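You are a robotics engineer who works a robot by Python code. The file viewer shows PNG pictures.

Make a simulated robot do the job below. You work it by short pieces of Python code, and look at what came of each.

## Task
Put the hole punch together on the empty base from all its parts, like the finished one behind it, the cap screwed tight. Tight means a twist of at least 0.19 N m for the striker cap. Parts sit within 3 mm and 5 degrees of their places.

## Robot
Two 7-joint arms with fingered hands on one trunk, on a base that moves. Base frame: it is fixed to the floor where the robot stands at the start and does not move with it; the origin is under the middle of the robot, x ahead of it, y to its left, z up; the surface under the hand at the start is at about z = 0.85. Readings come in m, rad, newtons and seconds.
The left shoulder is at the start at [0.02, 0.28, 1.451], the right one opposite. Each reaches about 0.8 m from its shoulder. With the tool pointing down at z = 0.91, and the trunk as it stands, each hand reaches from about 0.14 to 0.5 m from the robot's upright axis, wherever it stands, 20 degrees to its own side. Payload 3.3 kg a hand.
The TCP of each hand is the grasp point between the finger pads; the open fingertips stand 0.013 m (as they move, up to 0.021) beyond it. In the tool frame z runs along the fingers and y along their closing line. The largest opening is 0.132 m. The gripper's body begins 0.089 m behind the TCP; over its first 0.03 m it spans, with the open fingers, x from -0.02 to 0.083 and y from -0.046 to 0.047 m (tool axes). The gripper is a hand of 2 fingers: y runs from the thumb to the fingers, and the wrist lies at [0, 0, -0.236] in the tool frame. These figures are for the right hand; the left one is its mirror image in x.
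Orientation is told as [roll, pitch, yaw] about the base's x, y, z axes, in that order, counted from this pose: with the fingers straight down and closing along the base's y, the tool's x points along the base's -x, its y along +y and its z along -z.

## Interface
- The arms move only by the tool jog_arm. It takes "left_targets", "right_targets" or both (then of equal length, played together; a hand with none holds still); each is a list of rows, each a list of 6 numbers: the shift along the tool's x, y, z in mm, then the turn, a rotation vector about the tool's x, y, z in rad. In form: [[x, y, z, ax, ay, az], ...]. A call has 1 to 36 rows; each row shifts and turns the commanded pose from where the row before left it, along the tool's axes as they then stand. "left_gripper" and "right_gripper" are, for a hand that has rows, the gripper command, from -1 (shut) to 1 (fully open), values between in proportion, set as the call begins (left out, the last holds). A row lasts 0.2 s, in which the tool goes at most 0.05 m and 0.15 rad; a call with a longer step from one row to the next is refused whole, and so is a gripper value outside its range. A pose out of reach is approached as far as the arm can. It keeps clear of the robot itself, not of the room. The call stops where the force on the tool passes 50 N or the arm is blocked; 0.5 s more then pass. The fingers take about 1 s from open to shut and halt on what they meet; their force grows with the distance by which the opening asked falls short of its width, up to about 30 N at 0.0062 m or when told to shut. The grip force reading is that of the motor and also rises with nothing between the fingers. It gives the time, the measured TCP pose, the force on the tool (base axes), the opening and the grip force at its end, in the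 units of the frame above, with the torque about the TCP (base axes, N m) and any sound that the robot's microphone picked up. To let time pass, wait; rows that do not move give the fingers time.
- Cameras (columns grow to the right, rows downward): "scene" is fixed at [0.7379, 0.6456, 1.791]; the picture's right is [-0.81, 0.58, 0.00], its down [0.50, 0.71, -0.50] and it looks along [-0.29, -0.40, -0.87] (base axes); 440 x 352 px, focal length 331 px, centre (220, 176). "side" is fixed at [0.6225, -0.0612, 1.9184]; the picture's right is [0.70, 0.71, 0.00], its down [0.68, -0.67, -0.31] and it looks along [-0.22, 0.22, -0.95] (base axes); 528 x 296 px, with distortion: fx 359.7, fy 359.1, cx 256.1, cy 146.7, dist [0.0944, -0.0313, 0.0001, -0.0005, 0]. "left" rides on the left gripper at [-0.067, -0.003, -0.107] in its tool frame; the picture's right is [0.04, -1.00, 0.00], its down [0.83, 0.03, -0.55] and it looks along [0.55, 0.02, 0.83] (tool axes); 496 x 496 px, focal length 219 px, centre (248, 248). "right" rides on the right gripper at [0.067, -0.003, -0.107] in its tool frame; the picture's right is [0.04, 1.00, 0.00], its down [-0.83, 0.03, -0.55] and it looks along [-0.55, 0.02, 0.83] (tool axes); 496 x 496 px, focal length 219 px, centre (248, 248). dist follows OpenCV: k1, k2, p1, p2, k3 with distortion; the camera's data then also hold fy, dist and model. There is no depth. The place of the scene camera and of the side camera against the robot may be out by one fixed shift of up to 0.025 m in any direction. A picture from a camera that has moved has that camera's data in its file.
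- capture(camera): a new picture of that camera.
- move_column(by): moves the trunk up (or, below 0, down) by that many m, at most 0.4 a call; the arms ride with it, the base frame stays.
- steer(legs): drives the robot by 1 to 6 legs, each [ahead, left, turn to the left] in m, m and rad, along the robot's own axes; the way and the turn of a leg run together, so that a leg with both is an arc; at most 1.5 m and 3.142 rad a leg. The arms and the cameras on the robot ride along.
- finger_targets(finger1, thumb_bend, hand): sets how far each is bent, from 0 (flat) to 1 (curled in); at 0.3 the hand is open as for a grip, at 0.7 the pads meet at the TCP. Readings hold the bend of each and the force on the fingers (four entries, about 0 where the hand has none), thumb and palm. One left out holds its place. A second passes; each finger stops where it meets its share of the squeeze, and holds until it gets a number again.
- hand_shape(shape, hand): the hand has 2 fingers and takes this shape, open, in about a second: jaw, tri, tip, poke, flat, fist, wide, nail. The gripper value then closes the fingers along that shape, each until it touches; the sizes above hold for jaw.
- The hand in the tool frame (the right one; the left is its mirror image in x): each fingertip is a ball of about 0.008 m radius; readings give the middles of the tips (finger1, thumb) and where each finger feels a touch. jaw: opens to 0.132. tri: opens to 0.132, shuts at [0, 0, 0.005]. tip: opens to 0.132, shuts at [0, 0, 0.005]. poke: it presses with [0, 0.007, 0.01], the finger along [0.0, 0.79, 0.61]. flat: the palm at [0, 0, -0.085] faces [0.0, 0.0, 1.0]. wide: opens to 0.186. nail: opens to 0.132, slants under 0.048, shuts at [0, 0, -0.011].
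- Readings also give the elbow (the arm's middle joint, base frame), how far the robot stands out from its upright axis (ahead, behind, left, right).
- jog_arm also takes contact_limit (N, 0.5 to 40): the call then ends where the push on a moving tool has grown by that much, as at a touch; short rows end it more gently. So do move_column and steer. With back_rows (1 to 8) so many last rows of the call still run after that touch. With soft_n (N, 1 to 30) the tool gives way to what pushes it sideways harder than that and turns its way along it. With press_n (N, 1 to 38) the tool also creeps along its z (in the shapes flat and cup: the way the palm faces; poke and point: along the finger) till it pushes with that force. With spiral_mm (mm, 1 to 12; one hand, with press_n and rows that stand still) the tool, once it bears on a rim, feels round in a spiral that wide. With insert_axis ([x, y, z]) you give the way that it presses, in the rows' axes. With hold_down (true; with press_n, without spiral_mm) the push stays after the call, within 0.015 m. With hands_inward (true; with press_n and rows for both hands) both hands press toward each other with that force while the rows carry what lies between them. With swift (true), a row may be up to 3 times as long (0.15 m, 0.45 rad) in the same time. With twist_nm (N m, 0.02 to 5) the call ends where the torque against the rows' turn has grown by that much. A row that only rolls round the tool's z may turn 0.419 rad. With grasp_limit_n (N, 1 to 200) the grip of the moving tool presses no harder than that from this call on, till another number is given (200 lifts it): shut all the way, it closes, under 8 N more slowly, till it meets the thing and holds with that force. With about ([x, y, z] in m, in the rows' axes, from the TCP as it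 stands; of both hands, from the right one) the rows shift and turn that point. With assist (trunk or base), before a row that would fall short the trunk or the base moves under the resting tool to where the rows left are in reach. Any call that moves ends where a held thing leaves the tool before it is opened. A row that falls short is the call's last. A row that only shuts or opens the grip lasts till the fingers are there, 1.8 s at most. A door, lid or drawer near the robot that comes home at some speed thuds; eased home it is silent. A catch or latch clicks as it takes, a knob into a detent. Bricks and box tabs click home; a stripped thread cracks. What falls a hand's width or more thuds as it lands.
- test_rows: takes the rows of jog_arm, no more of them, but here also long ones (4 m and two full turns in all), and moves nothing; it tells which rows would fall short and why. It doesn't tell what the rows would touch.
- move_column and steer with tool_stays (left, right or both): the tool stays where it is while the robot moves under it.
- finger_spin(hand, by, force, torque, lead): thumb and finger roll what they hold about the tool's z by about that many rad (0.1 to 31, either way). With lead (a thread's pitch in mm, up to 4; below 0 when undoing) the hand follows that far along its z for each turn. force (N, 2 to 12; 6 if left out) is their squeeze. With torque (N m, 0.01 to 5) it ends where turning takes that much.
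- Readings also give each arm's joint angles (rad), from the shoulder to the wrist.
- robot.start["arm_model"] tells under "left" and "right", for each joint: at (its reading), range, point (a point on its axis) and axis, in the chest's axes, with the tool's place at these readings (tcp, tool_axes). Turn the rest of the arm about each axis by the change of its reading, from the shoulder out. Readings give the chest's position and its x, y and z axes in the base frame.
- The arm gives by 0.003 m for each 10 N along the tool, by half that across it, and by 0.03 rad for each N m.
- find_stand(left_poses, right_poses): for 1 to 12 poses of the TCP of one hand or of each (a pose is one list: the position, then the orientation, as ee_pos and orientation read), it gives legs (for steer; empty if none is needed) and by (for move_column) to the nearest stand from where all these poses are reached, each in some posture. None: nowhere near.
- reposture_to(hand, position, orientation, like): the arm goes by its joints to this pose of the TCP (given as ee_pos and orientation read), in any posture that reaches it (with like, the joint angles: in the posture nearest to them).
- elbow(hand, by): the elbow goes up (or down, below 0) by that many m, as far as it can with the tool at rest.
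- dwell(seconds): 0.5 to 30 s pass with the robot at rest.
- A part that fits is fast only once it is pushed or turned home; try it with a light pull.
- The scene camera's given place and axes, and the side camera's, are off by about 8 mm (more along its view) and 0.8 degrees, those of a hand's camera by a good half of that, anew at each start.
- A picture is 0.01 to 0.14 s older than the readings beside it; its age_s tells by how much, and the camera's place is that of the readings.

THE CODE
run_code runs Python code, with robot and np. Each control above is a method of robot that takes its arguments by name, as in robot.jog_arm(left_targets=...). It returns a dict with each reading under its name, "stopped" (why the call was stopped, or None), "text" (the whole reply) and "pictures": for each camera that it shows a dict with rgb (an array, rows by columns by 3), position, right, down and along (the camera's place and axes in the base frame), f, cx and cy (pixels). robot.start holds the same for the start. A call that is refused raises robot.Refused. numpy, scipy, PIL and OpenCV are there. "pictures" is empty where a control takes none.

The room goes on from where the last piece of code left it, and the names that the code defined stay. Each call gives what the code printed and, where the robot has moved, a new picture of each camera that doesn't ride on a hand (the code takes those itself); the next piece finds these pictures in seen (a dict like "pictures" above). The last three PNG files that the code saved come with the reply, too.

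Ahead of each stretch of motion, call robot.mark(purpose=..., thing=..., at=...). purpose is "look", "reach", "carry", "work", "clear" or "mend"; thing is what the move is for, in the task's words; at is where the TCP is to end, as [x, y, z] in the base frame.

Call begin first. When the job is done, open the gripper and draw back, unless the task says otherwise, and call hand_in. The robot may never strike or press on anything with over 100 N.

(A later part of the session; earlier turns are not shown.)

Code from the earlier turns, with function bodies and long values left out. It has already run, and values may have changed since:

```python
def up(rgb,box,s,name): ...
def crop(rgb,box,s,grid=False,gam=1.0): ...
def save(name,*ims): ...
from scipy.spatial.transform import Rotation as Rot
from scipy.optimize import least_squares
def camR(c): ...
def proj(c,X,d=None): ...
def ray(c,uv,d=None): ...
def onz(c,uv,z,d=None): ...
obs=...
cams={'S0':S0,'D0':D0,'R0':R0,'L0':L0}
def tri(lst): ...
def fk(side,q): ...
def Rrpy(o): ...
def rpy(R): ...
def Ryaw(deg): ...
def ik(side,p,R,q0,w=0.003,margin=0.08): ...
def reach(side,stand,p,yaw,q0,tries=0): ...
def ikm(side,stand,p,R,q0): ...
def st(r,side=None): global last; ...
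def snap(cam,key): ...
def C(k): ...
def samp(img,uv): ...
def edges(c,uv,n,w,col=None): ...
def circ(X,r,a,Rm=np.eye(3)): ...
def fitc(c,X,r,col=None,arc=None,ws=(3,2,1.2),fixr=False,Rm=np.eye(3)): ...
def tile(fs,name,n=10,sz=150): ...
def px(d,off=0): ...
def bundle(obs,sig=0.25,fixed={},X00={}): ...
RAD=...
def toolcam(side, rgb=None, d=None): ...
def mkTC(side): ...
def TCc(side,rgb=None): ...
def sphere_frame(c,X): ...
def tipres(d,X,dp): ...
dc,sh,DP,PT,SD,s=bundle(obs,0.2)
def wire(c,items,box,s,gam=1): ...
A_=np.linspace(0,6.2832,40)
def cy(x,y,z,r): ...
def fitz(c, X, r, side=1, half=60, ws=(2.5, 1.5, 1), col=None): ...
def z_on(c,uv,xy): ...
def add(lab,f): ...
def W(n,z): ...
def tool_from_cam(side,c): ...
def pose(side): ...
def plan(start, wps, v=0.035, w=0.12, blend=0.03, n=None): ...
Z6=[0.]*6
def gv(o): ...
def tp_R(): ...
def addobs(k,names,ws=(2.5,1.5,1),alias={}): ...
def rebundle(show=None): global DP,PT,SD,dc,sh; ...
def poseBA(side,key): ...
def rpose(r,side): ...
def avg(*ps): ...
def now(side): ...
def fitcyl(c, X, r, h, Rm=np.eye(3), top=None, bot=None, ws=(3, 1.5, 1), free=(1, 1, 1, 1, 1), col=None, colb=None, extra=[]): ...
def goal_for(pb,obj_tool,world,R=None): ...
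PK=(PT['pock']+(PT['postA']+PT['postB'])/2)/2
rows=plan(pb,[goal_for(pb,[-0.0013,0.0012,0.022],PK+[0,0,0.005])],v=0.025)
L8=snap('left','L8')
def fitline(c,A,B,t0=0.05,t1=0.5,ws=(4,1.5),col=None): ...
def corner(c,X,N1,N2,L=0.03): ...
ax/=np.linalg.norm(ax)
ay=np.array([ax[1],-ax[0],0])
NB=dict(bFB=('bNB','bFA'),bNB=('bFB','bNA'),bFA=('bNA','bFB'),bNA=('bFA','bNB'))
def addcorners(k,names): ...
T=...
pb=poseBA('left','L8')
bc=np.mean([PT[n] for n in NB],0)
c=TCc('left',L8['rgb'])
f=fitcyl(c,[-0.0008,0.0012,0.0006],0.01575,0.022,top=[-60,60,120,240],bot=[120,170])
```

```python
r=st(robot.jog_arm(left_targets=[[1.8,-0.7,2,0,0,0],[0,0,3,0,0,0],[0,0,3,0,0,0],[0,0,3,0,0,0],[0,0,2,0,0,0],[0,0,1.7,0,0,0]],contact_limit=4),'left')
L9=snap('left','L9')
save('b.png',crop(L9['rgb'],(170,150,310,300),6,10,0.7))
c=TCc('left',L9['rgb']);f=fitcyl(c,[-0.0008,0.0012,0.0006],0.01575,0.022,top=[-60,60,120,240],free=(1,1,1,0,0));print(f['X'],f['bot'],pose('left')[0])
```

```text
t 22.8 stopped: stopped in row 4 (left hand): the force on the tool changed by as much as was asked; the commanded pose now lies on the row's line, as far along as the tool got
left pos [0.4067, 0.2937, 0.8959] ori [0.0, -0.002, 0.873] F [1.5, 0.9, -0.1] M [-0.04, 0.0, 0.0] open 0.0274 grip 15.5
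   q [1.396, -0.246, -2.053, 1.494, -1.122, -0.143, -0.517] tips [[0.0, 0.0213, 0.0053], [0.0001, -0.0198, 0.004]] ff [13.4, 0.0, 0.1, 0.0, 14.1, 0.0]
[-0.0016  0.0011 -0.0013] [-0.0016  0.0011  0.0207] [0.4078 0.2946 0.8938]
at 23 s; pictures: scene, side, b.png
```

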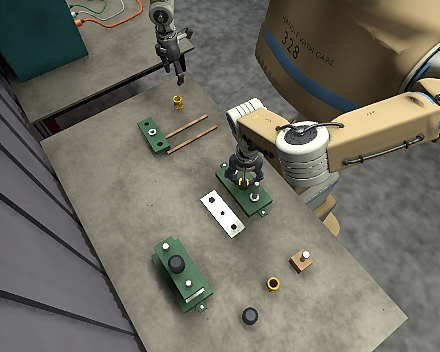

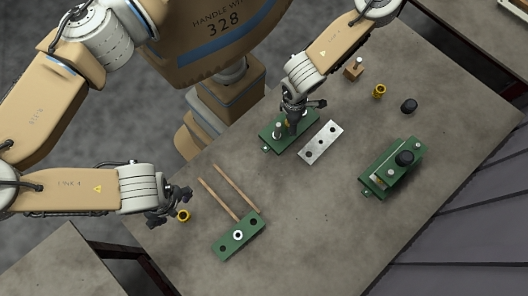

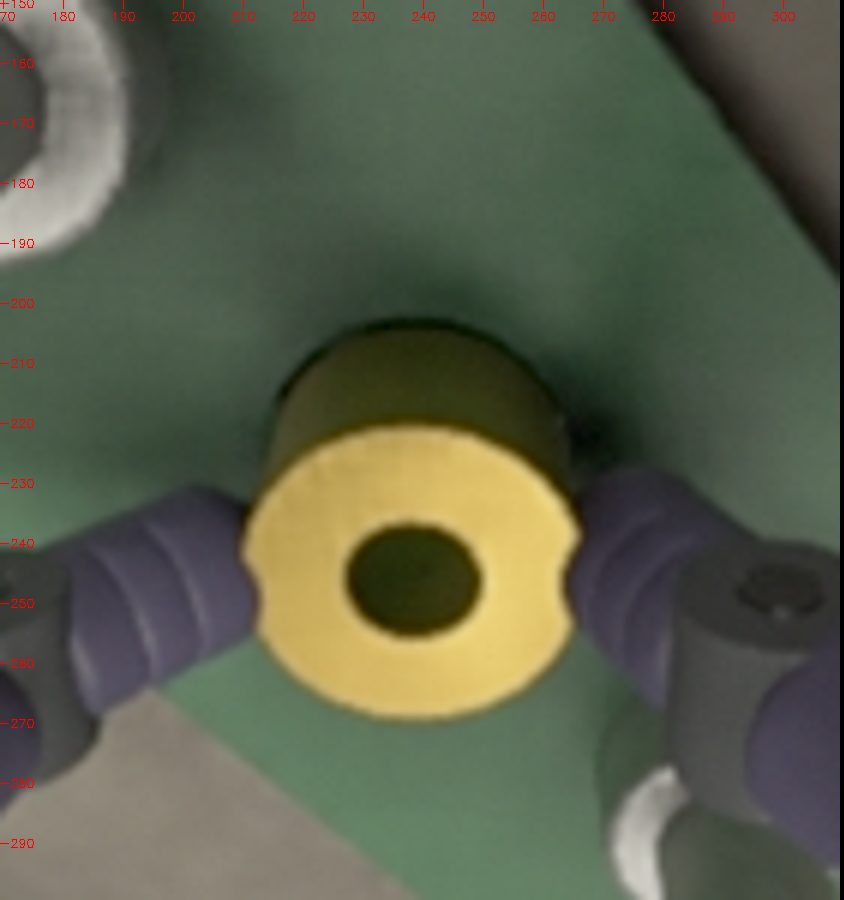

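```python
def resect(k,sig=0.2):
    o=obs[k];X=np.array([PT[n] for n in o]);uv=np.array(list(o.values()))
    s=least_squares(lambda d:np.r_[((proj(cams[k],X,dc[k[0]]+d)-uv)/sig).ravel(),d/np.array([.0007]*3+[.0012]*3)],np.zeros(6),loss='soft_l1',x_scale=1e-3);DP[k]=s.x;print(k,s.x,np.sqrt(np.mean(s.fun**2)))
addcorners('L9',['bFB','bNB']);addobs('L9',['plA','plM','scrB','colB'],ws=(4,2,1));resect('L9')
pb=poseBA('left','L9');print(pb[0])
print('pocket in tool',pb[1].T@(PT['pock']-pb[0]),pb[1].T@(PK-pb[0]))
c=C('L9')
save('b.png',wire(c,[circ(PT['pock'],0.0166,A_)],(200,190,280,260),12,0.5),crop(L9['rgb'],(200,190,280,260),12,10,0.5))
```

```text
L9 bFB [170.8677  13.0141] [-0.4334 -0.712 ]
L9 bNB [ 69.5081 164.8917] [-0.0273 -1.5053]
L9 plA [-0.111   0.5799  0.    ] 19.7
L9 plM [-0.0578  0.4239  0.    ] 12.9
L9 scrB [0.3173 0.3348 0.    ] 8.5
L9 colB [0.332 0.462 0.   ] 27.3
L9 [ 0.0003  0.0006 -0.0002 -0.0004 -0.0002 -0.0012] 0.7328366031882838
[0.4078 0.2941 0.8943]
pocket in tool [-0.0018  0.0016  0.0234] [-0.0014  0.0016  0.0235]
at 23 s; pictures: b.png
```

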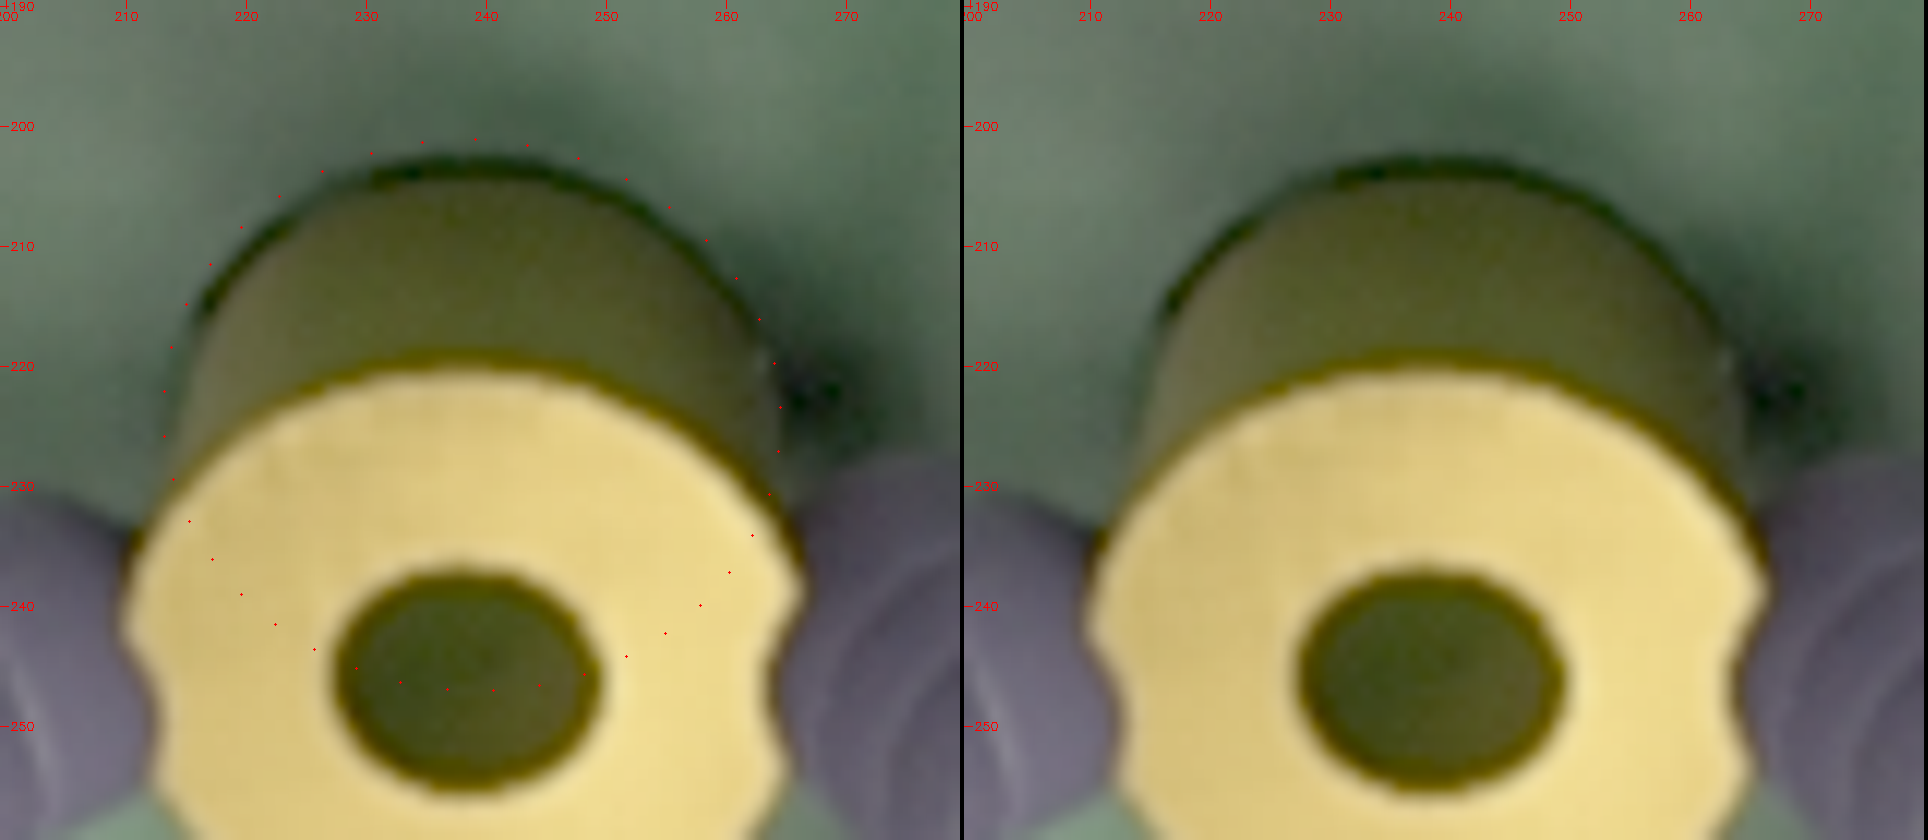

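```python
r=st(robot.jog_arm(left_targets=[[-1.4,0.4,0,0,0,0],[0,0,2,0,0,0],[0,0,3,0,0,0],[0,0,2.5,0,0,0],[0,0,2,0,0,0]],contact_limit=5),'left')
L10=snap('left','L10')
addcorners('L10',['bNB']);addobs('L10',['plA','plM','scrB','colB'],ws=(4,2,1));resect('L10')
pb=poseBA('left','L10');print(pb[0])
print('pocket in tool',pb[1].T@(PT['pock']-pb[0]),pb[1].T@(PK-pb[0]))
save('b.png',crop(L10['rgb'],(170,150,310,300),6,10,0.6))
c=TCc('left',L10['rgb']);f=fitcyl(c,[0,0.0012,0.001],0.016,0.022,top=[-60,60,120,240],free=(1,1,1,0,0));print(f['X'],f['bot'])
```

```text
t 24.3 stopped: None
left pos [0.408, 0.2948, 0.8849] ori [0.002, 0.0, 0.873] F [0.5, 0.0, 0.4] M [0.01, -0.04, 0.01] open 0.0274 grip 14.9
   q [1.342, -0.229, -2.019, 1.457, -1.154, -0.183, -0.569] tips [[0.0, 0.0213, 0.0053], [0.0001, -0.0198, 0.004]] ff [15.2, 0.0, 0.1, 0.0, 13.9, 0.1]
L10 bNB [ 59.2569 173.0339] [1.2594 1.2238]
L10 plA [-0.5386 -0.1693  0.    ] 19.7
L10 plM [-0.4717 -0.5054  0.    ] 12.9
L10 scrB [-0.0666 -0.6612  0.    ] 8.5
L10 colB [ 0.1281 -0.6381  0.    ] 27.2
L10 [-0.0004 -0.0002 -0.0007  0.0001  0.0013  0.0007] 0.7274350436515993
[0.4086 0.2956 0.8848]
pocket in tool [-0.0001  0.0013  0.0139] [0.0002 0.0013 0.014 ]
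[-0.0006  0.0012  0.0001] [-0.0006  0.0012  0.0221]
at 24 s; pictures: scene, side, b.png
```

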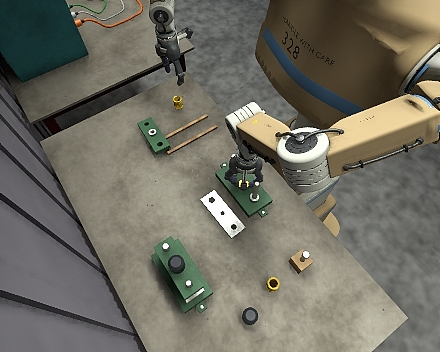

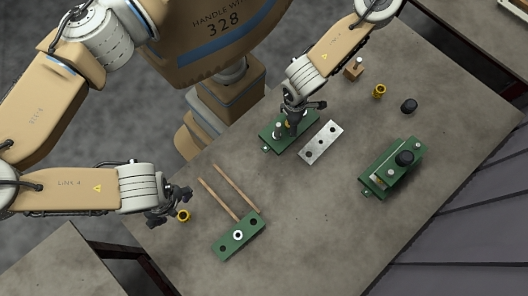

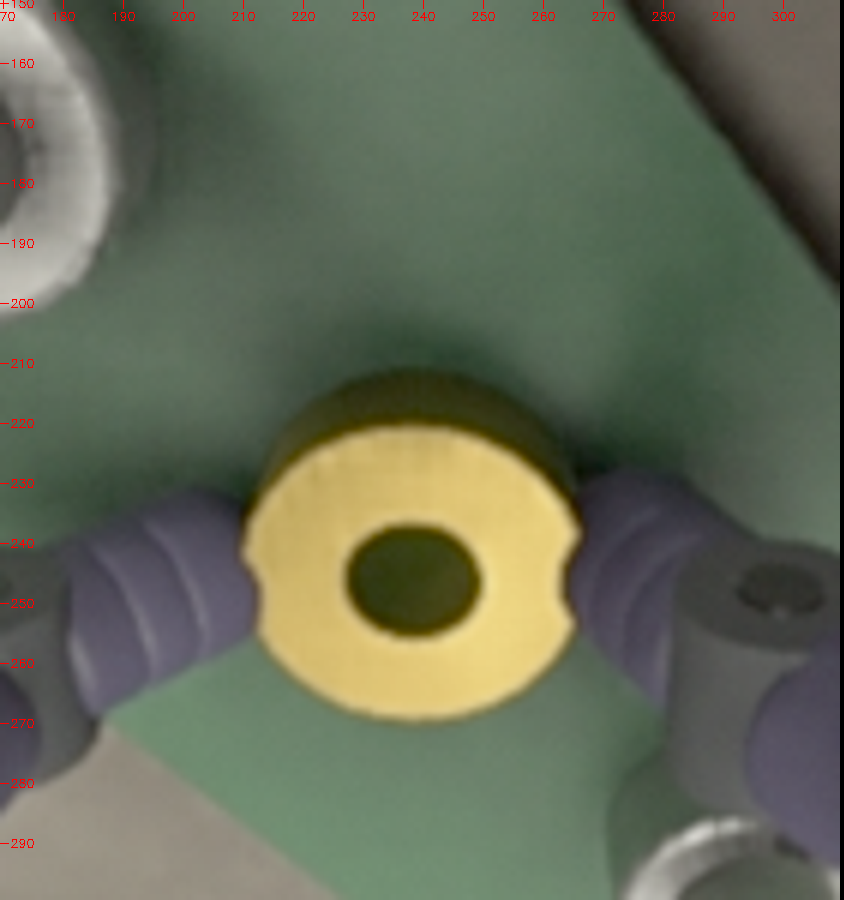

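```python
c=TCc('left')
def onx(c,uv,x):
    p,v=ray(c,uv);return p+v*(x-p[0])/v[0]
for lab,pts in [('open132',[(182,518),(137,617),(775,493),(797,590)]),('52',[(283,503),(180,600),(648,496),(790,582)]),('27',[(330,497),(215,590),(600,496),(738,572)])]:
    print(lab,[onx(c,(u/2,v/2),x) for (u,v),x in zip(pts,[-0.009,-0.011,-0.01,-0.012])])
# plate outline from close views
cen=(PT['plA']+PT['plB'])/2;u=PT['plB']-PT['plA'];u[2]=0;u/=np.linalg.norm(u);w_=np.array([u[1],-u[0],0]);print(cen,np.degrees(np.arctan2(u[1],u[0])))
for k in ['L7','L8','R2']:
    c=C(k)
    o=[]
    for A,B,d in [(cen-u*.07+w_*.027,cen+w_*.027,w_),(cen-u*.07-w_*.027,cen-w_*.027,w_),(cen-u*.078-w_*.02,cen-u*.078+w_*.02,u)]+([(cen+u*.078-w_*.02,cen+u*.078+w_*.02,u)] if k=='R2' else []):
        a,b=fitline(c,A,B,0,1,ws=(3,1.2),col=None);o.append([round(float((onz(c,q,cen[2])-cen)@d*1000),1) for q in (a,b)])
    print(k,o)
```

```text
open132 [array([-0.009 ,  0.0702, -0.019 ]), array([-0.011 ,  0.0575, -0.0513]), array([-0.01  , -0.0686, -0.018 ]), array([-0.012 , -0.0546, -0.0503])]
52 [array([-0.009 ,  0.0481, -0.0139]), array([-0.011 ,  0.0523, -0.0476]), array([-0.01  , -0.0396, -0.0176]), array([-0.012 , -0.0545, -0.0484])]
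27 [array([-0.009 ,  0.0371, -0.0119]), array([-0.011 ,  0.0472, -0.0453]), array([-0.01  , -0.0286, -0.0169]), array([-0.012 , -0.047 , -0.0456])]
[0.5108 0.3288 0.8593] 91.60706560274166
L7 [[26.6, 26.7], [-27.0, -26.8], [-78.0, -77.8]]
L8 [[26.6, 26.7], [-26.9, -26.8], [-77.8, -77.6]]
R2 [[26.4, 26.1], [-27.0, -27.2], [-77.4, -77.8], [77.7, 77.5]]
at 24 s; pictures: none, as the robot has not moved
```

```python
pb=poseBA('left','L10')
robot.mark(purpose='clear',thing='die',at=[0.408,0.296,0.915])
rows=[Z6,Z6]+plan(pb,[(pb[0]+[0,0,0.03],None)],v=0.02)
r=st(robot.jog_arm(left_targets=rows,left_gripper=gv(0.060)),'left')
L11=snap('left','L11')
robot.mark(purpose='reach',thing='stripper plate',at=[0.511,0.329,0.865])
p=now('left')
rows=plan(p,[([0.42,0.296,0.94],Ryaw(85)),([0.475,0.305,0.94],Ryaw(91.6)),([0.5108,0.3292,0.905],Ryaw(91.6))],v=0.03)
tr=robot.test_rows(left_targets=rows)['text'];print(tr)
if tr.startswith('every'):
    r=st(robot.jog_arm(left_targets=rows),'left')
    L12=snap('left','L12')
    save('a.png',crop(L11['rgb'],(0,0,496,496),2,50),crop(L12['rgb'],(0,0,496,496),2,50))
```

```text
t 26.7 stopped: None
left pos [0.4084, 0.2955, 0.9162] ori [-0.002, -0.004, 0.873] F [0.3, 0.0, 0.2] M [0.01, 0.01, -0.01] open 0.0603 grip 0.0
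   q [1.408, -0.209, -1.957, 1.55, -1.215, -0.159, -0.506] tips [[-0.0002, 0.0378, 0.0052], [0.0003, -0.0385, 0.004]] ff [0.0, 0.0, 0.0, 0.0, 0.0, 0.1]
every row is in reach
left fingertips at the last pose, as now bent (base frame): [[0.472, 0.328, 0.899], [0.548, 0.33, 0.9]]
t 29.2 stopped: None
left pos [0.5096, 0.3287, 0.9033] ori [-0.003, -0.005, 1.6] F [0.1, 0.6, 0.5] M [0.0, 0.0, -0.01] open 0.0603 grip 0.2
   q [1.407, -0.141, -1.969, 1.171, -1.166, -0.016, -0.199] tips [[-0.0002, 0.0378, 0.0052], [-0.0009, -0.0396, 0.0036]] ff [0.0, 0.1, 0.0, 0.1, 0.1, 0.0]
at 29 s; pictures: scene, side, a.png
```

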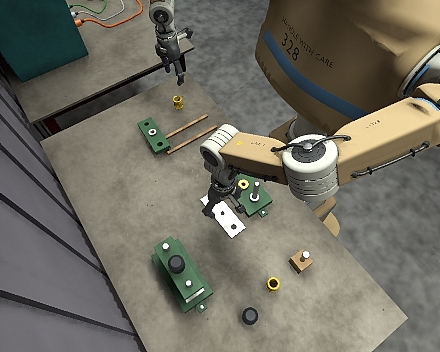

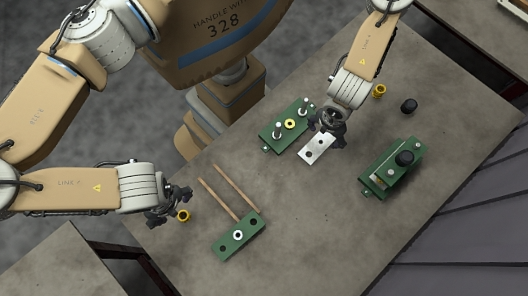

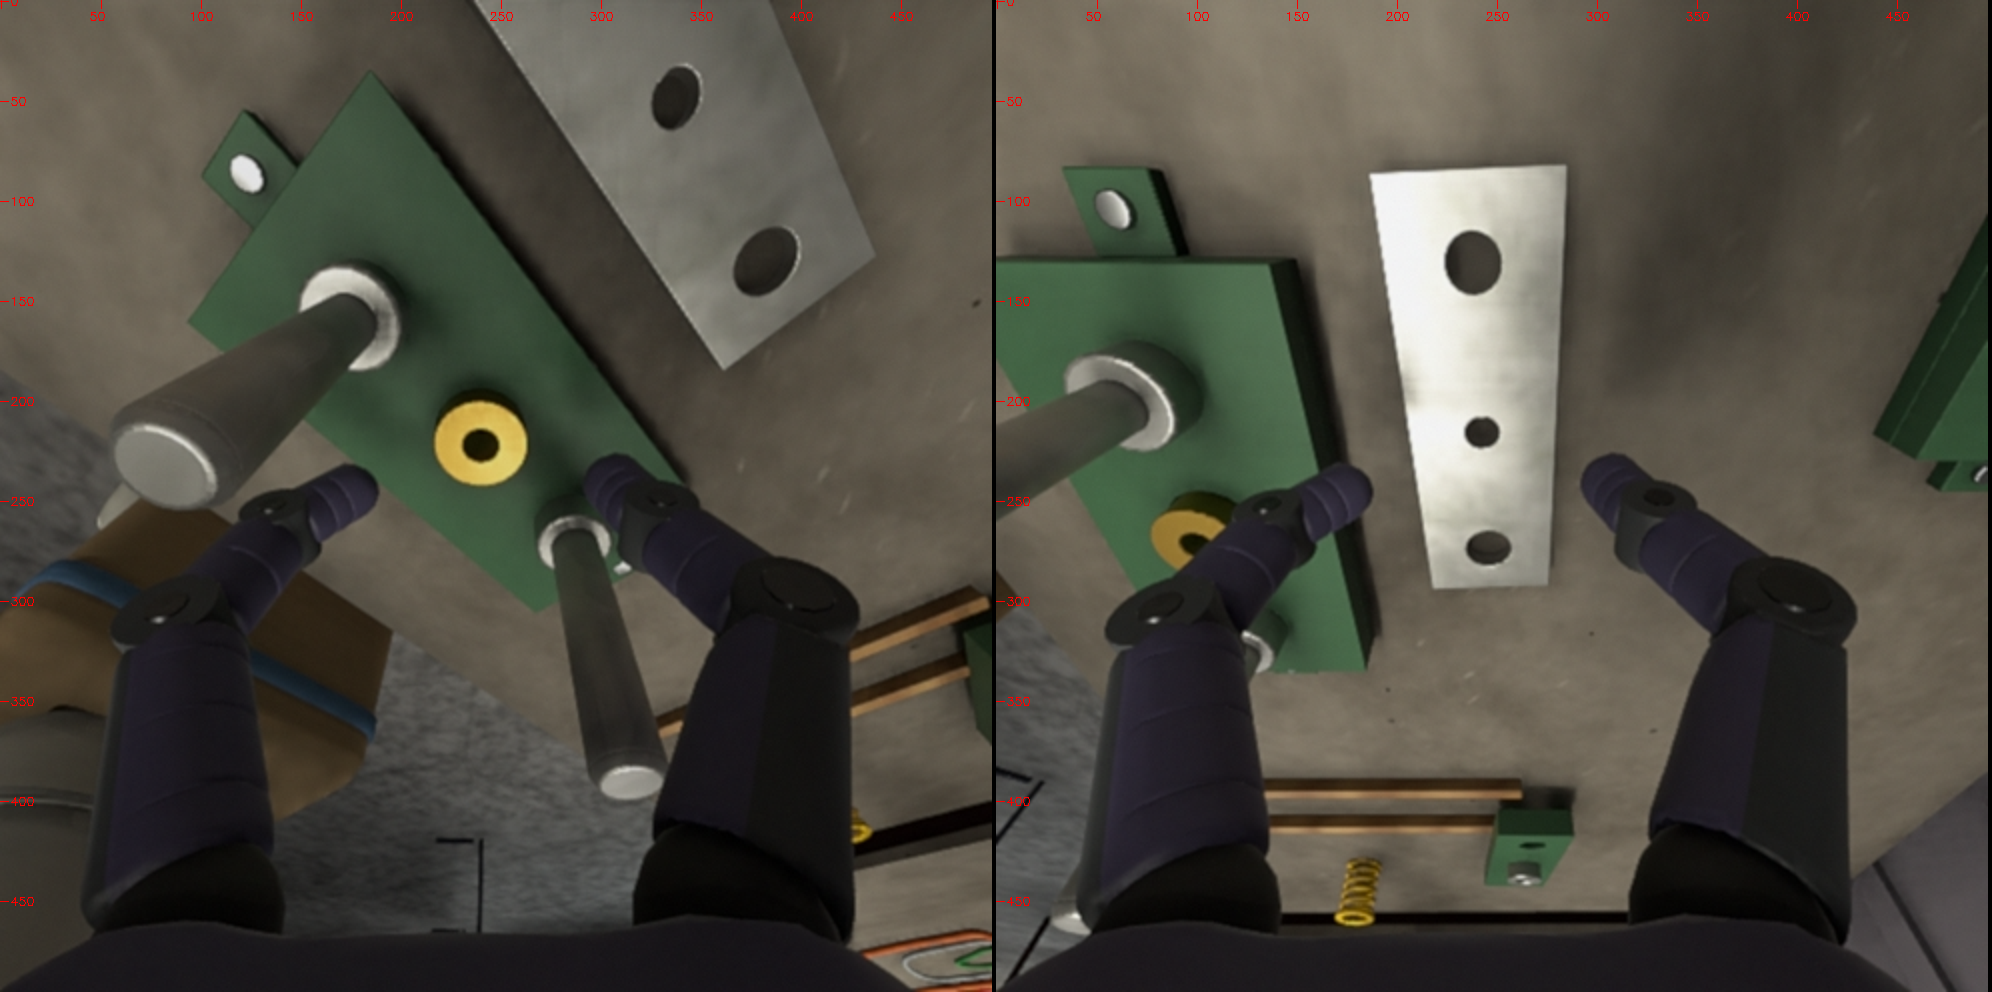

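```python
PT['die2']=np.array([0.4074,0.2962,0.883]);RAD['die2']=0.016
PT['colA']=np.array([*PT['postA'][:2],0.886]);RAD['colA']=0.0138
addcorners('L11',['bFB','bNB']);addcorners('L12',['bFB','bFA'])
T=addobs('L11',['plA','plM','scrB','colB','die2','postB','postA','colA'],ws=(4,2,1))+addobs('L12',['plA','plM','plB','scrB','colB'],ws=(4,2,1))
tile(T,'a.png',n=7,sz=200)
sc=robot.capture(camera='side')['pictures']['side'];cams['D1']=sc
f=fitc(C('D1'),PT['die2'],0.016);obs['D1']={'die2':tuple(f['uv'])}
f=fitc(C('L12'),PT['die2'],0.016,arc=(30,200));obs['L12']['die2']=tuple(f['uv'])
obs['R2'].pop('bNA');obs['R1'].pop('bNA')
rebundle(['postA','postB','pock','colB','colA','die2','plA','plM','plB']);print(DP['L11'],DP['L12'])
pb=poseBA('left','L12');print(pb)
for n in ['plA','plM','plB']: print(n,pb[1].T@(PT[n]-pb[0]))
```

```text
L11 bFB [184.2368  34.2675] [-0.0907  0.4012]
L11 bNB [ 93.1087 161.4376] [-0.5349  0.459 ]
L12 bFB [136.4777 132.2144] [-1.6151  1.975 ]
L12 bFA [185.2209 335.6546] [-2.4685  0.891 ]
L11 plA [-0.2925 -0.3632  0.    ] 19.7
L11 plM [-0.1235 -0.2908  0.    ] 12.9
L11 scrB [-0.2057  0.0678  0.    ] 8.6
L11 colB [-0.311  -0.0817  0.    ] 27.5
L11 die2 [ 0.1038 -0.336   0.    ] 31.8
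L11 postB [-0.7592 -0.4208  0.    ] 12.0
L11 postA [-0.9182 -2.0701  0.    ] 14.6
L11 colA [-0.1931 -0.0931  0.    ] 27.8
L12 plA [-0.8707 -0.2709  0.    ] 19.4
L12 plM [-0.7961 -0.244   0.    ] 12.6
L12 plB [-0.6336 -0.3268  0.    ] 16.9
L12 scrB [-0.9339 -0.2601  0.    ] 8.6
L12 colB [-0.9953 -0.4746  0.    ] 28.1
L [ 0.0046 -0.0044  0.0038  0.0035  0.004  -0.0009] R [-0.0007 -0.0014 -0.0032  0.005  -0.0047  0.0031] rms 0.6519390667966717 tips [ 0.2 -0.6  0.7 -0.  -0.2 -0.6 -0.2  0.2]
postA [0.4061 0.241  0.9709] [0.0004 0.0004 0.0006]
postB [0.408  0.3508 0.9705] [0.0004 0.0004 0.0006]
pock [0.4076 0.2963 0.8712] [0.0004 0.0004 0.0008]
colB [0.4081 0.3511 0.8863] [0.0004 0.0004 0.0007]
colA [0.417  0.2629 0.9141] [ 4436.4983  8951.9527 11585.2375]
die2 [0.408  0.296  0.8833] [0.0005 0.0005 0.0008]
plA [0.5122 0.2736 0.8591] [0.0004 0.0004 0.0007]
plM [0.5106 0.3285 0.8593] [0.0004 0.0004 0.0007]
plB [0.5091 0.3836 0.8595] [0.0004 0.0004 0.0008]
[-0.0002 -0.0004  0.0004 -0.0003  0.0017  0.0001] [ 0.0003 -0.0002 -0.0001 -0.0001  0.0018  0.0001]
(array([0.5101, 0.3296, 0.9032]), array([[ 0.0273, -0.9996,  0.0031],
       [-0.9996, -0.0273,  0.003 ],
       [-0.003 , -0.0032, -1.    ]]))
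plA [ 0.0562 -0.0004  0.044 ]
plM [ 0.0012 -0.0004  0.044 ]
plB [-0.0538 -0.0004  0.0439]
at 29 s; pictures: a.png
```

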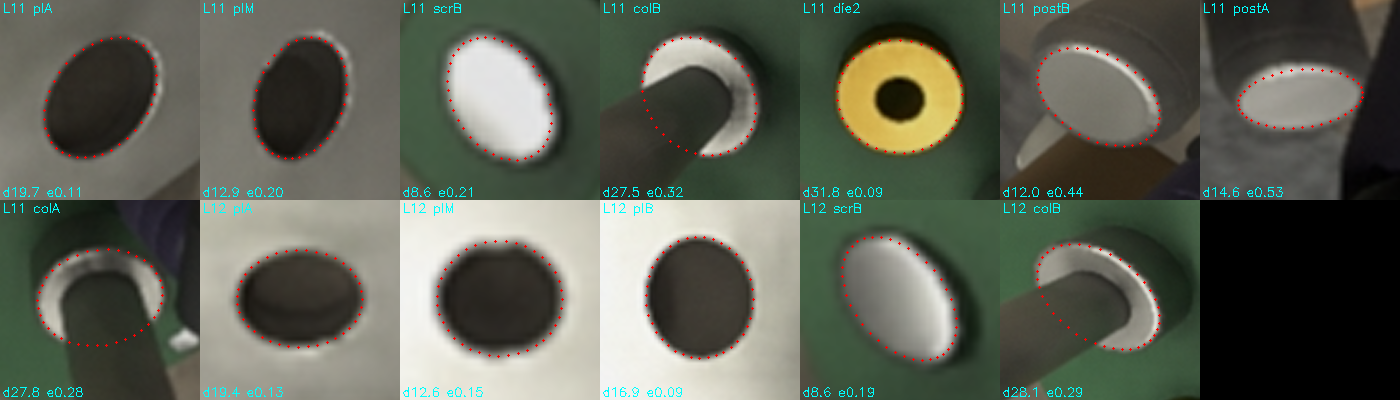

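```python
obs['L11'].pop('colA');PT['colA']=np.array([*PT['postA'][:2],0.8863])
g=PT['plM']+[0,0.0006,0];g[2]=0.8632
rows=plan(pb,[(g,Ryaw(91.6))],n=6)
r=st(robot.jog_arm(left_targets=rows,contact_limit=5),'left');print(r.get('left_touch'))
L13=snap('left','L13')
save('a.png',crop(L13['rgb'],(0,0,496,496),2,50))
```

```text
t 31.3 stopped: None
left pos [0.5101, 0.3286, 0.8651] ori [0.006, 0.0, 1.6] F [0.6, -1.1, 0.3] M [-0.06, 0.02, 0.0] open 0.0603 grip 0.1
   q [1.318, -0.182, -2.033, 1.021, -1.087, -0.007, -0.283] tips [[-0.0002, 0.0378, 0.0052], [-0.0009, -0.0396, 0.0036]] ff [0.0, 0.0, 0.0, 0.1, 0.1, 0.0]
None
at 31 s; pictures: scene, side, a.png
```

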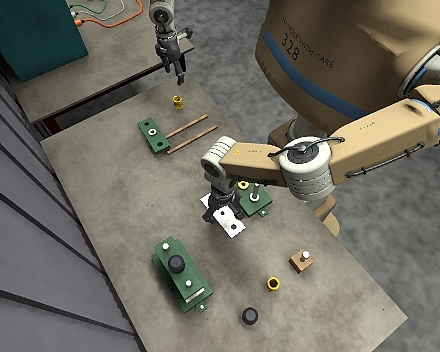

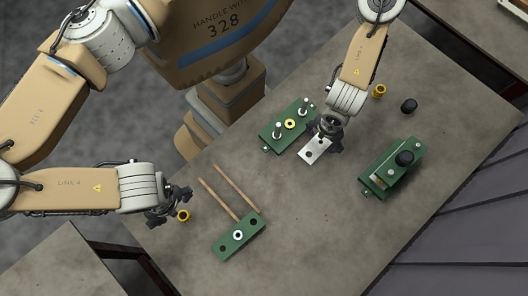

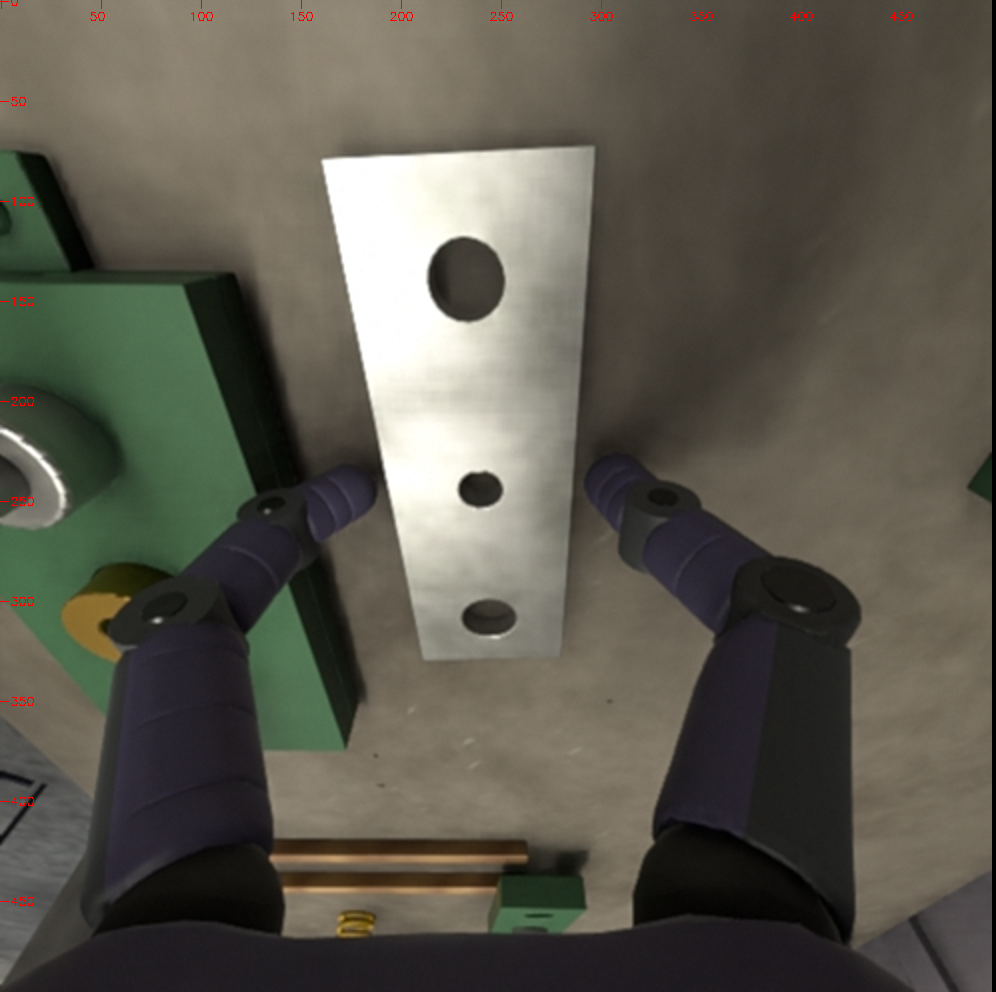

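```python
def fitmodel(c,X,Rm,curves,ws=(4,2,1),prior=0.02,mask=None):
    # curves: list of (points Nx3, tangents Nx3) in the part's frame
    X=np.array(X,float);Pm=np.vstack([a for a,_ in curves]);Tm=np.vstack([b for _,b in curves])
    for w in ws:
        uv=proj(c,X+Pm@Rm.T);t=proj(c,X+(Pm+1e-4*Tm)@Rm.T)-uv;N=np.stack([t[:,1],-t[:,0]],1);N/=np.linalg.norm(N,axis=1)[:,None]
        ok=(uv>4).all(1)&(uv<492).all(1)
        if mask is not None: ok&=mask(uv)
        E,m=edges(c,uv,N,w);wt=ok*np.clip(m/np.median(m[ok])*1.5,0,1)
        upd=lambda x:(X+x[:3]*1e-3,Rot.from_rotvec(x[3:]*.01).as_matrix()@Rm)
        def f(x):
            X1,R1=upd(x);return np.r_[wt*np.sum((proj(c,X1+Pm@R1.T)-E)*N,1),prior*x]
        s=least_squares(f,np.zeros(6),loss='cauchy',f_scale=0.3);X,Rm=upd(s.x)
    return dict(X=X,Rm=Rm,pts=(X+Pm@Rm.T)[ok],rms=np.sqrt(np.mean(s.fun**2)),rv=Rot.from_matrix(Rm).as_rotvec())
def mcirc(x,y,z,r,a0=0,a1=360,n=36):
    a=np.radians(np.linspace(a0,a1,n,endpoint=False));return np.stack([x+r*np.cos(a),y+r*np.sin(a),z+0*a],1),np.stack([-np.sin(a),np.cos(a),0*a],1)
def mline(A,B,n=20):
    A=np.array(A,float);B=np.array(B,float);return A+np.linspace(0,1,n)[:,None]*(B-A),np.tile((B-A)/np.linalg.norm(B-A),(n,1))
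hl,hw=0.0778,0.0268
PLATE=[mcirc(0.055,0,0,0.0098),mcirc(-0.055,0,0,0.0083),mcirc(0,0,0,0.0063),mline([-hl,-.024,0],[-hl,.024,0]),mline([hl,-.024,0],[hl,.024,0])]+[mline([a,s_*hw,0],[b,s_*hw,0]) for s_ in (1,-1) for a,b in [(-.074,-.014),(.025,.074)]]
c=TCc('left',L13['rgb']);f=fitmodel(c,[0,0,0.0055],np.eye(3),PLATE);print(f['X'],f['rv'],f['rms'])
c12=TCc('left',L12['rgb']);f2=fitmodel(c12,[0.0012,0,0.044],np.eye(3),PLATE);print(f2['X'],f2['rv'],f2['rms'])
save('a.png',wire(c,[f['pts']],(130,60,350,340),4))
```

```text
[0.001  0.0007 0.005 ] [ 0.     -0.0016 -0.0001] 0.3097980481970243
[ 0.0012 -0.0004  0.0443] [-0.0111  0.0032  0.    ] 0.18807799762509927
at 31 s; pictures: a.png
```

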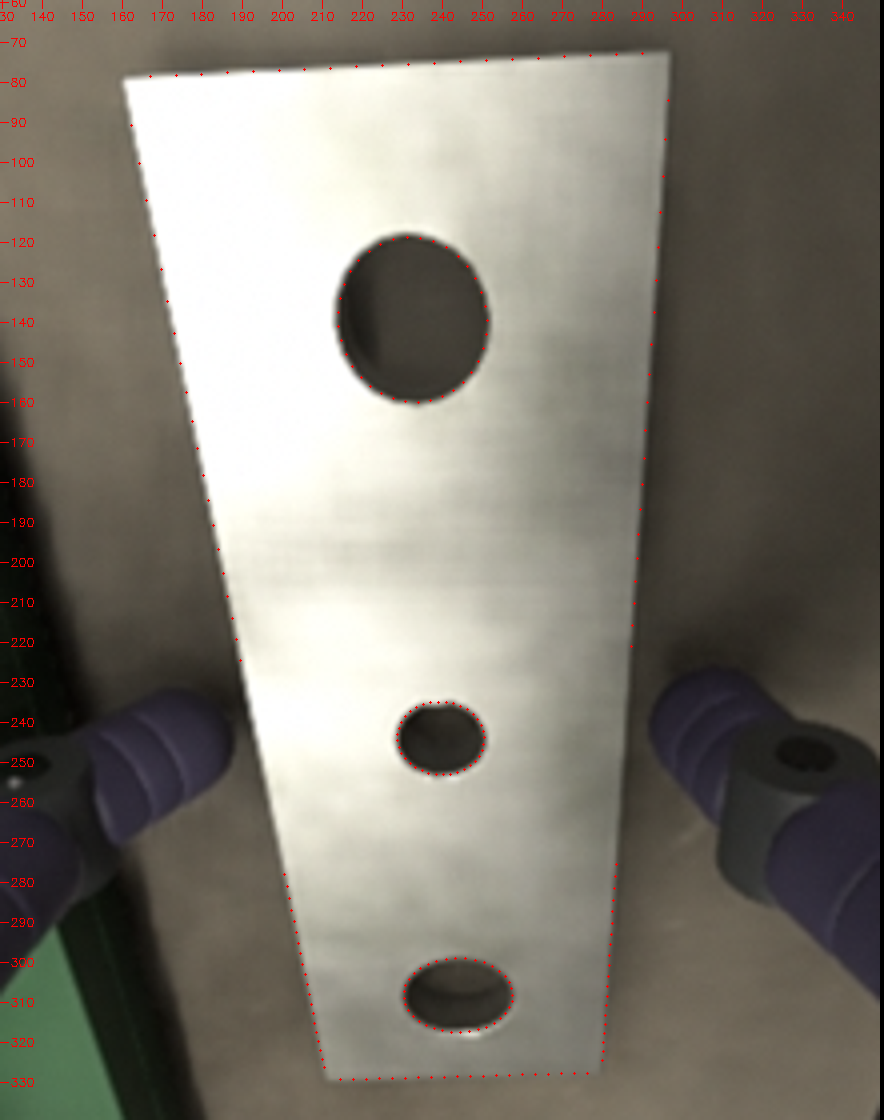

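```python
r=st(robot.jog_arm(left_targets=[[0.4,0.5,1.0,0,0,0],Z6,Z6],press_n=4),'left');print(r.get('left_touch'))
r=st(robot.jog_arm(left_targets=[Z6]*5,left_gripper=-1,grasp_limit_n=200),'left');print(r.get('left_touch'))
L14=snap('left','L14')
c=TCc('left',L14['rgb']);f=fitmodel(c,[0,0,0.0035],np.eye(3),PLATE);print(f['X'],f['rv'],f['rms'])
save('a.png',wire(c,[f['pts']],(130,60,350,340),4))
```

```text
t 32.2 stopped: None
left pos [0.5106, 0.3288, 0.8635] ori [0.009, 0.001, 1.597] F [-0.5, 0.2, 5.2] M [0.03, 0.03, 0.05] open 0.0601 grip 0.1
   q [1.314, -0.187, -2.035, 1.007, -1.087, 0.002, -0.291] tips [[-0.0002, 0.0378, 0.0052], [-0.0001, -0.0395, 0.0057]] ff [3.2, 0.1, 0.0, 0.1, 2.6, 0.0]
[[-0.0005, 0.0385, 0.0149], [-0.0005, -0.0433, 0.0144]]
t 33.6 stopped: None
left pos [0.5114, 0.3281, 0.8632] ori [0.003, 0.003, 1.598] F [1.1, 0.4, 2.9] M [-0.03, 0.05, 0.0] open 0.0485 grip 30.0
   q [1.314, -0.185, -2.035, 1.011, -1.084, -0.005, -0.288] tips [[0.0003, 0.0321, 0.0042], [0.0002, -0.0309, 0.0037]] ff [29.2, 0.0, 0.0, 0.1, 29.6, 0.0]
[[0.0001, 0.0276, 0.0058], [0.0, -0.0275, 0.005]]
[0.0005 0.0015 0.0039] [ 0.0029 -0.0026  0.0001] 0.31162043028815295
at 34 s; pictures: scene, side, a.png
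```

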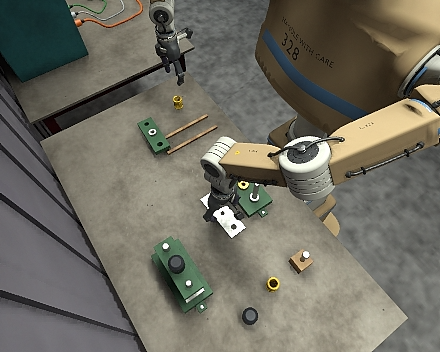

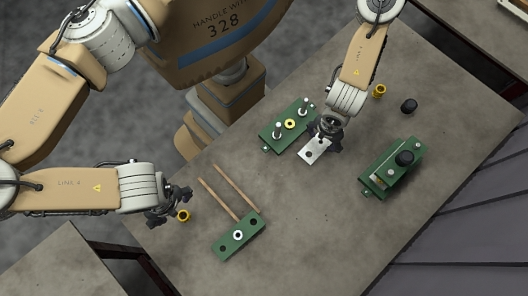

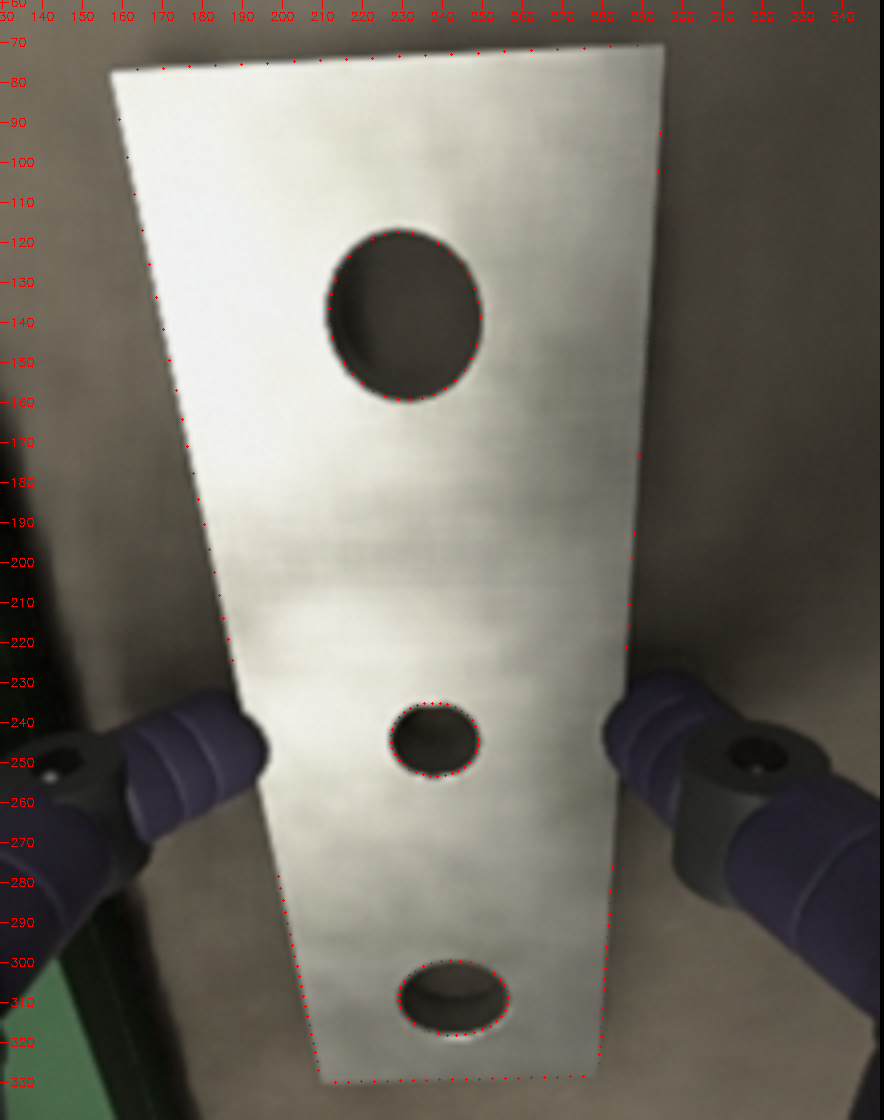

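```python
robot.mark(purpose='carry',thing='stripper plate',at=[0.407,0.296,0.898])
r=st(robot.jog_arm(left_targets=[[0,0,-4,0,0,0],[0,0,-8,0,0,0],[0,0,-8,0,0,0],[0,0,-5,0,0,0]]),'left');print(r.get('left_touch'))
L15=snap('left','L15')
c=TCc('left',L15['rgb']);f=fitmodel(c,f['X'],f['Rm'],PLATE,ws=(6,3,1.5,1));print(f['X'],f['rv'],f['rms'])
save('a.png',wire(c,[f['pts']],(130,60,350,340),4))
```

```text
t 35.0 stopped: None
left pos [0.5113, 0.329, 0.8877] ori [0.003, 0.002, 1.598] F [0.0, 0.4, -5.1] M [0.04, -0.02, -0.02] open 0.0486 grip 29.5
   q [1.368, -0.152, -1.988, 1.108, -1.134, -0.016, -0.241] tips [[0.0004, 0.032, 0.0048], [0.0002, -0.0309, 0.0037]] ff [27.7, 0.0, 0.1, 0.1, 27.6, 0.0]
[[0.0005, 0.0281, 0.0045], [0.0003, -0.0264, 0.0048]]
[0.0005 0.0016 0.0043] [ 0.0125 -0.0151  0.0006] 0.33793686348504925
at 35 s; pictures: scene, side, a.png
```

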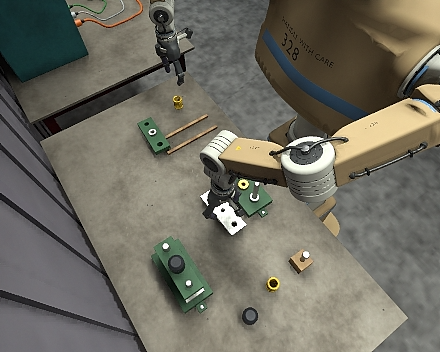

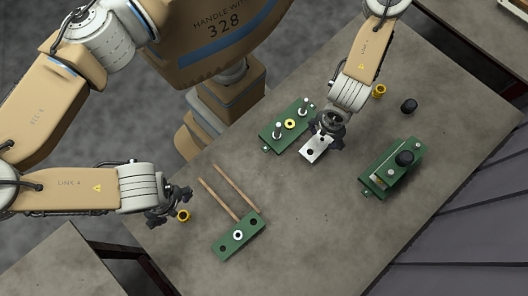

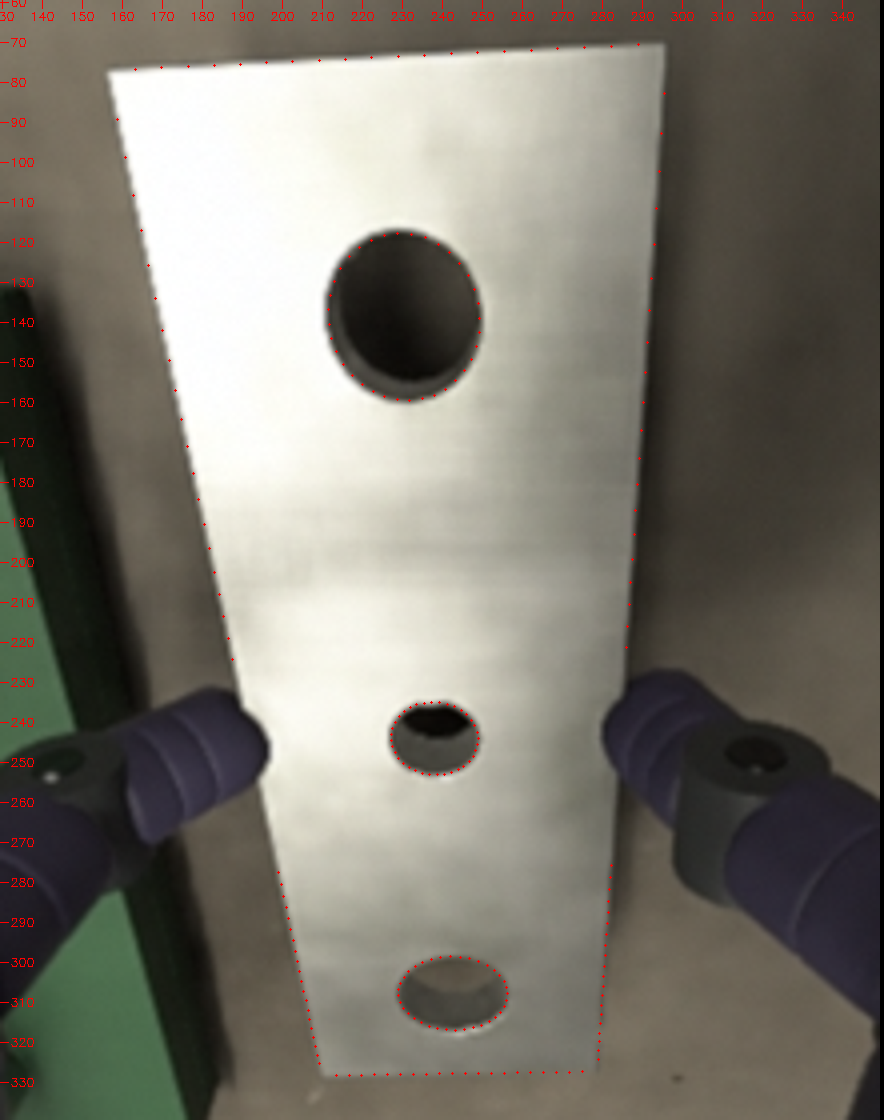

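```python
PC=(PT['postA']+PT['postB'])/2;d_=PT['postB']-PT['postA'];YAWB=np.degrees(np.arctan2(d_[1],d_[0]));print(PC,YAWB)
p=now('left')
Rg=Ryaw(YAWB);gp=PC+[0,0,0.018]-Rg@f['X']
rows=plan(p,[([0.503,0.327,0.975],Ryaw(91)),([0.465,0.314,1.003],Ryaw(90)),(gp,Rg)],v=0.028)
tr=robot.test_rows(left_targets=rows)['text'];print(len(rows),gp,tr)
r=st(robot.jog_arm(left_targets=rows),'left');print(r.get('left_touch'))
L16=snap('left','L16')
c=TCc('left',L16['rgb']);f=fitmodel(c,f['X'],f['Rm'],PLATE,ws=(6,3,1.5,1));print(f['X'],f['rv'],f['rms'])
save('a.png',crop(L16['rgb'],(0,0,496,496),2,50))
save('b.png',wire(c,[f['pts']],(130,60,350,340),4))
```

```text
[0.4071 0.2959 0.9707] 89.03523975749651
9 [0.4086 0.2964 0.993 ] every row is in reach
left fingertips at the last pose, as now bent (base frame): [[0.375, 0.296, 0.988], [0.438, 0.295, 0.989]]
t 37.3 stopped: None
left pos [0.4084, 0.2946, 0.9929] ori [-0.004, -0.005, 1.557] F [0.8, 0.0, -6.6] M [-0.01, 0.0, -0.03] open 0.0483 grip 29.8
   q [1.669, -0.204, -1.88, 1.74, -1.237, 0.031, 0.349] tips [[0.0004, 0.032, 0.0048], [0.0002, -0.0309, 0.0037]] ff [28.0, 0.0, 0.1, 0.0, 27.9, 0.0]
[[-0.0008, 0.0278, 0.0042], [-0.0001, -0.0261, 0.0036]]
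[0.0006 0.0017 0.0048] [ 0.018  -0.0085 -0.0008] 0.34743317338213037
at 37 s; pictures: scene, side, a.png, b.png
```

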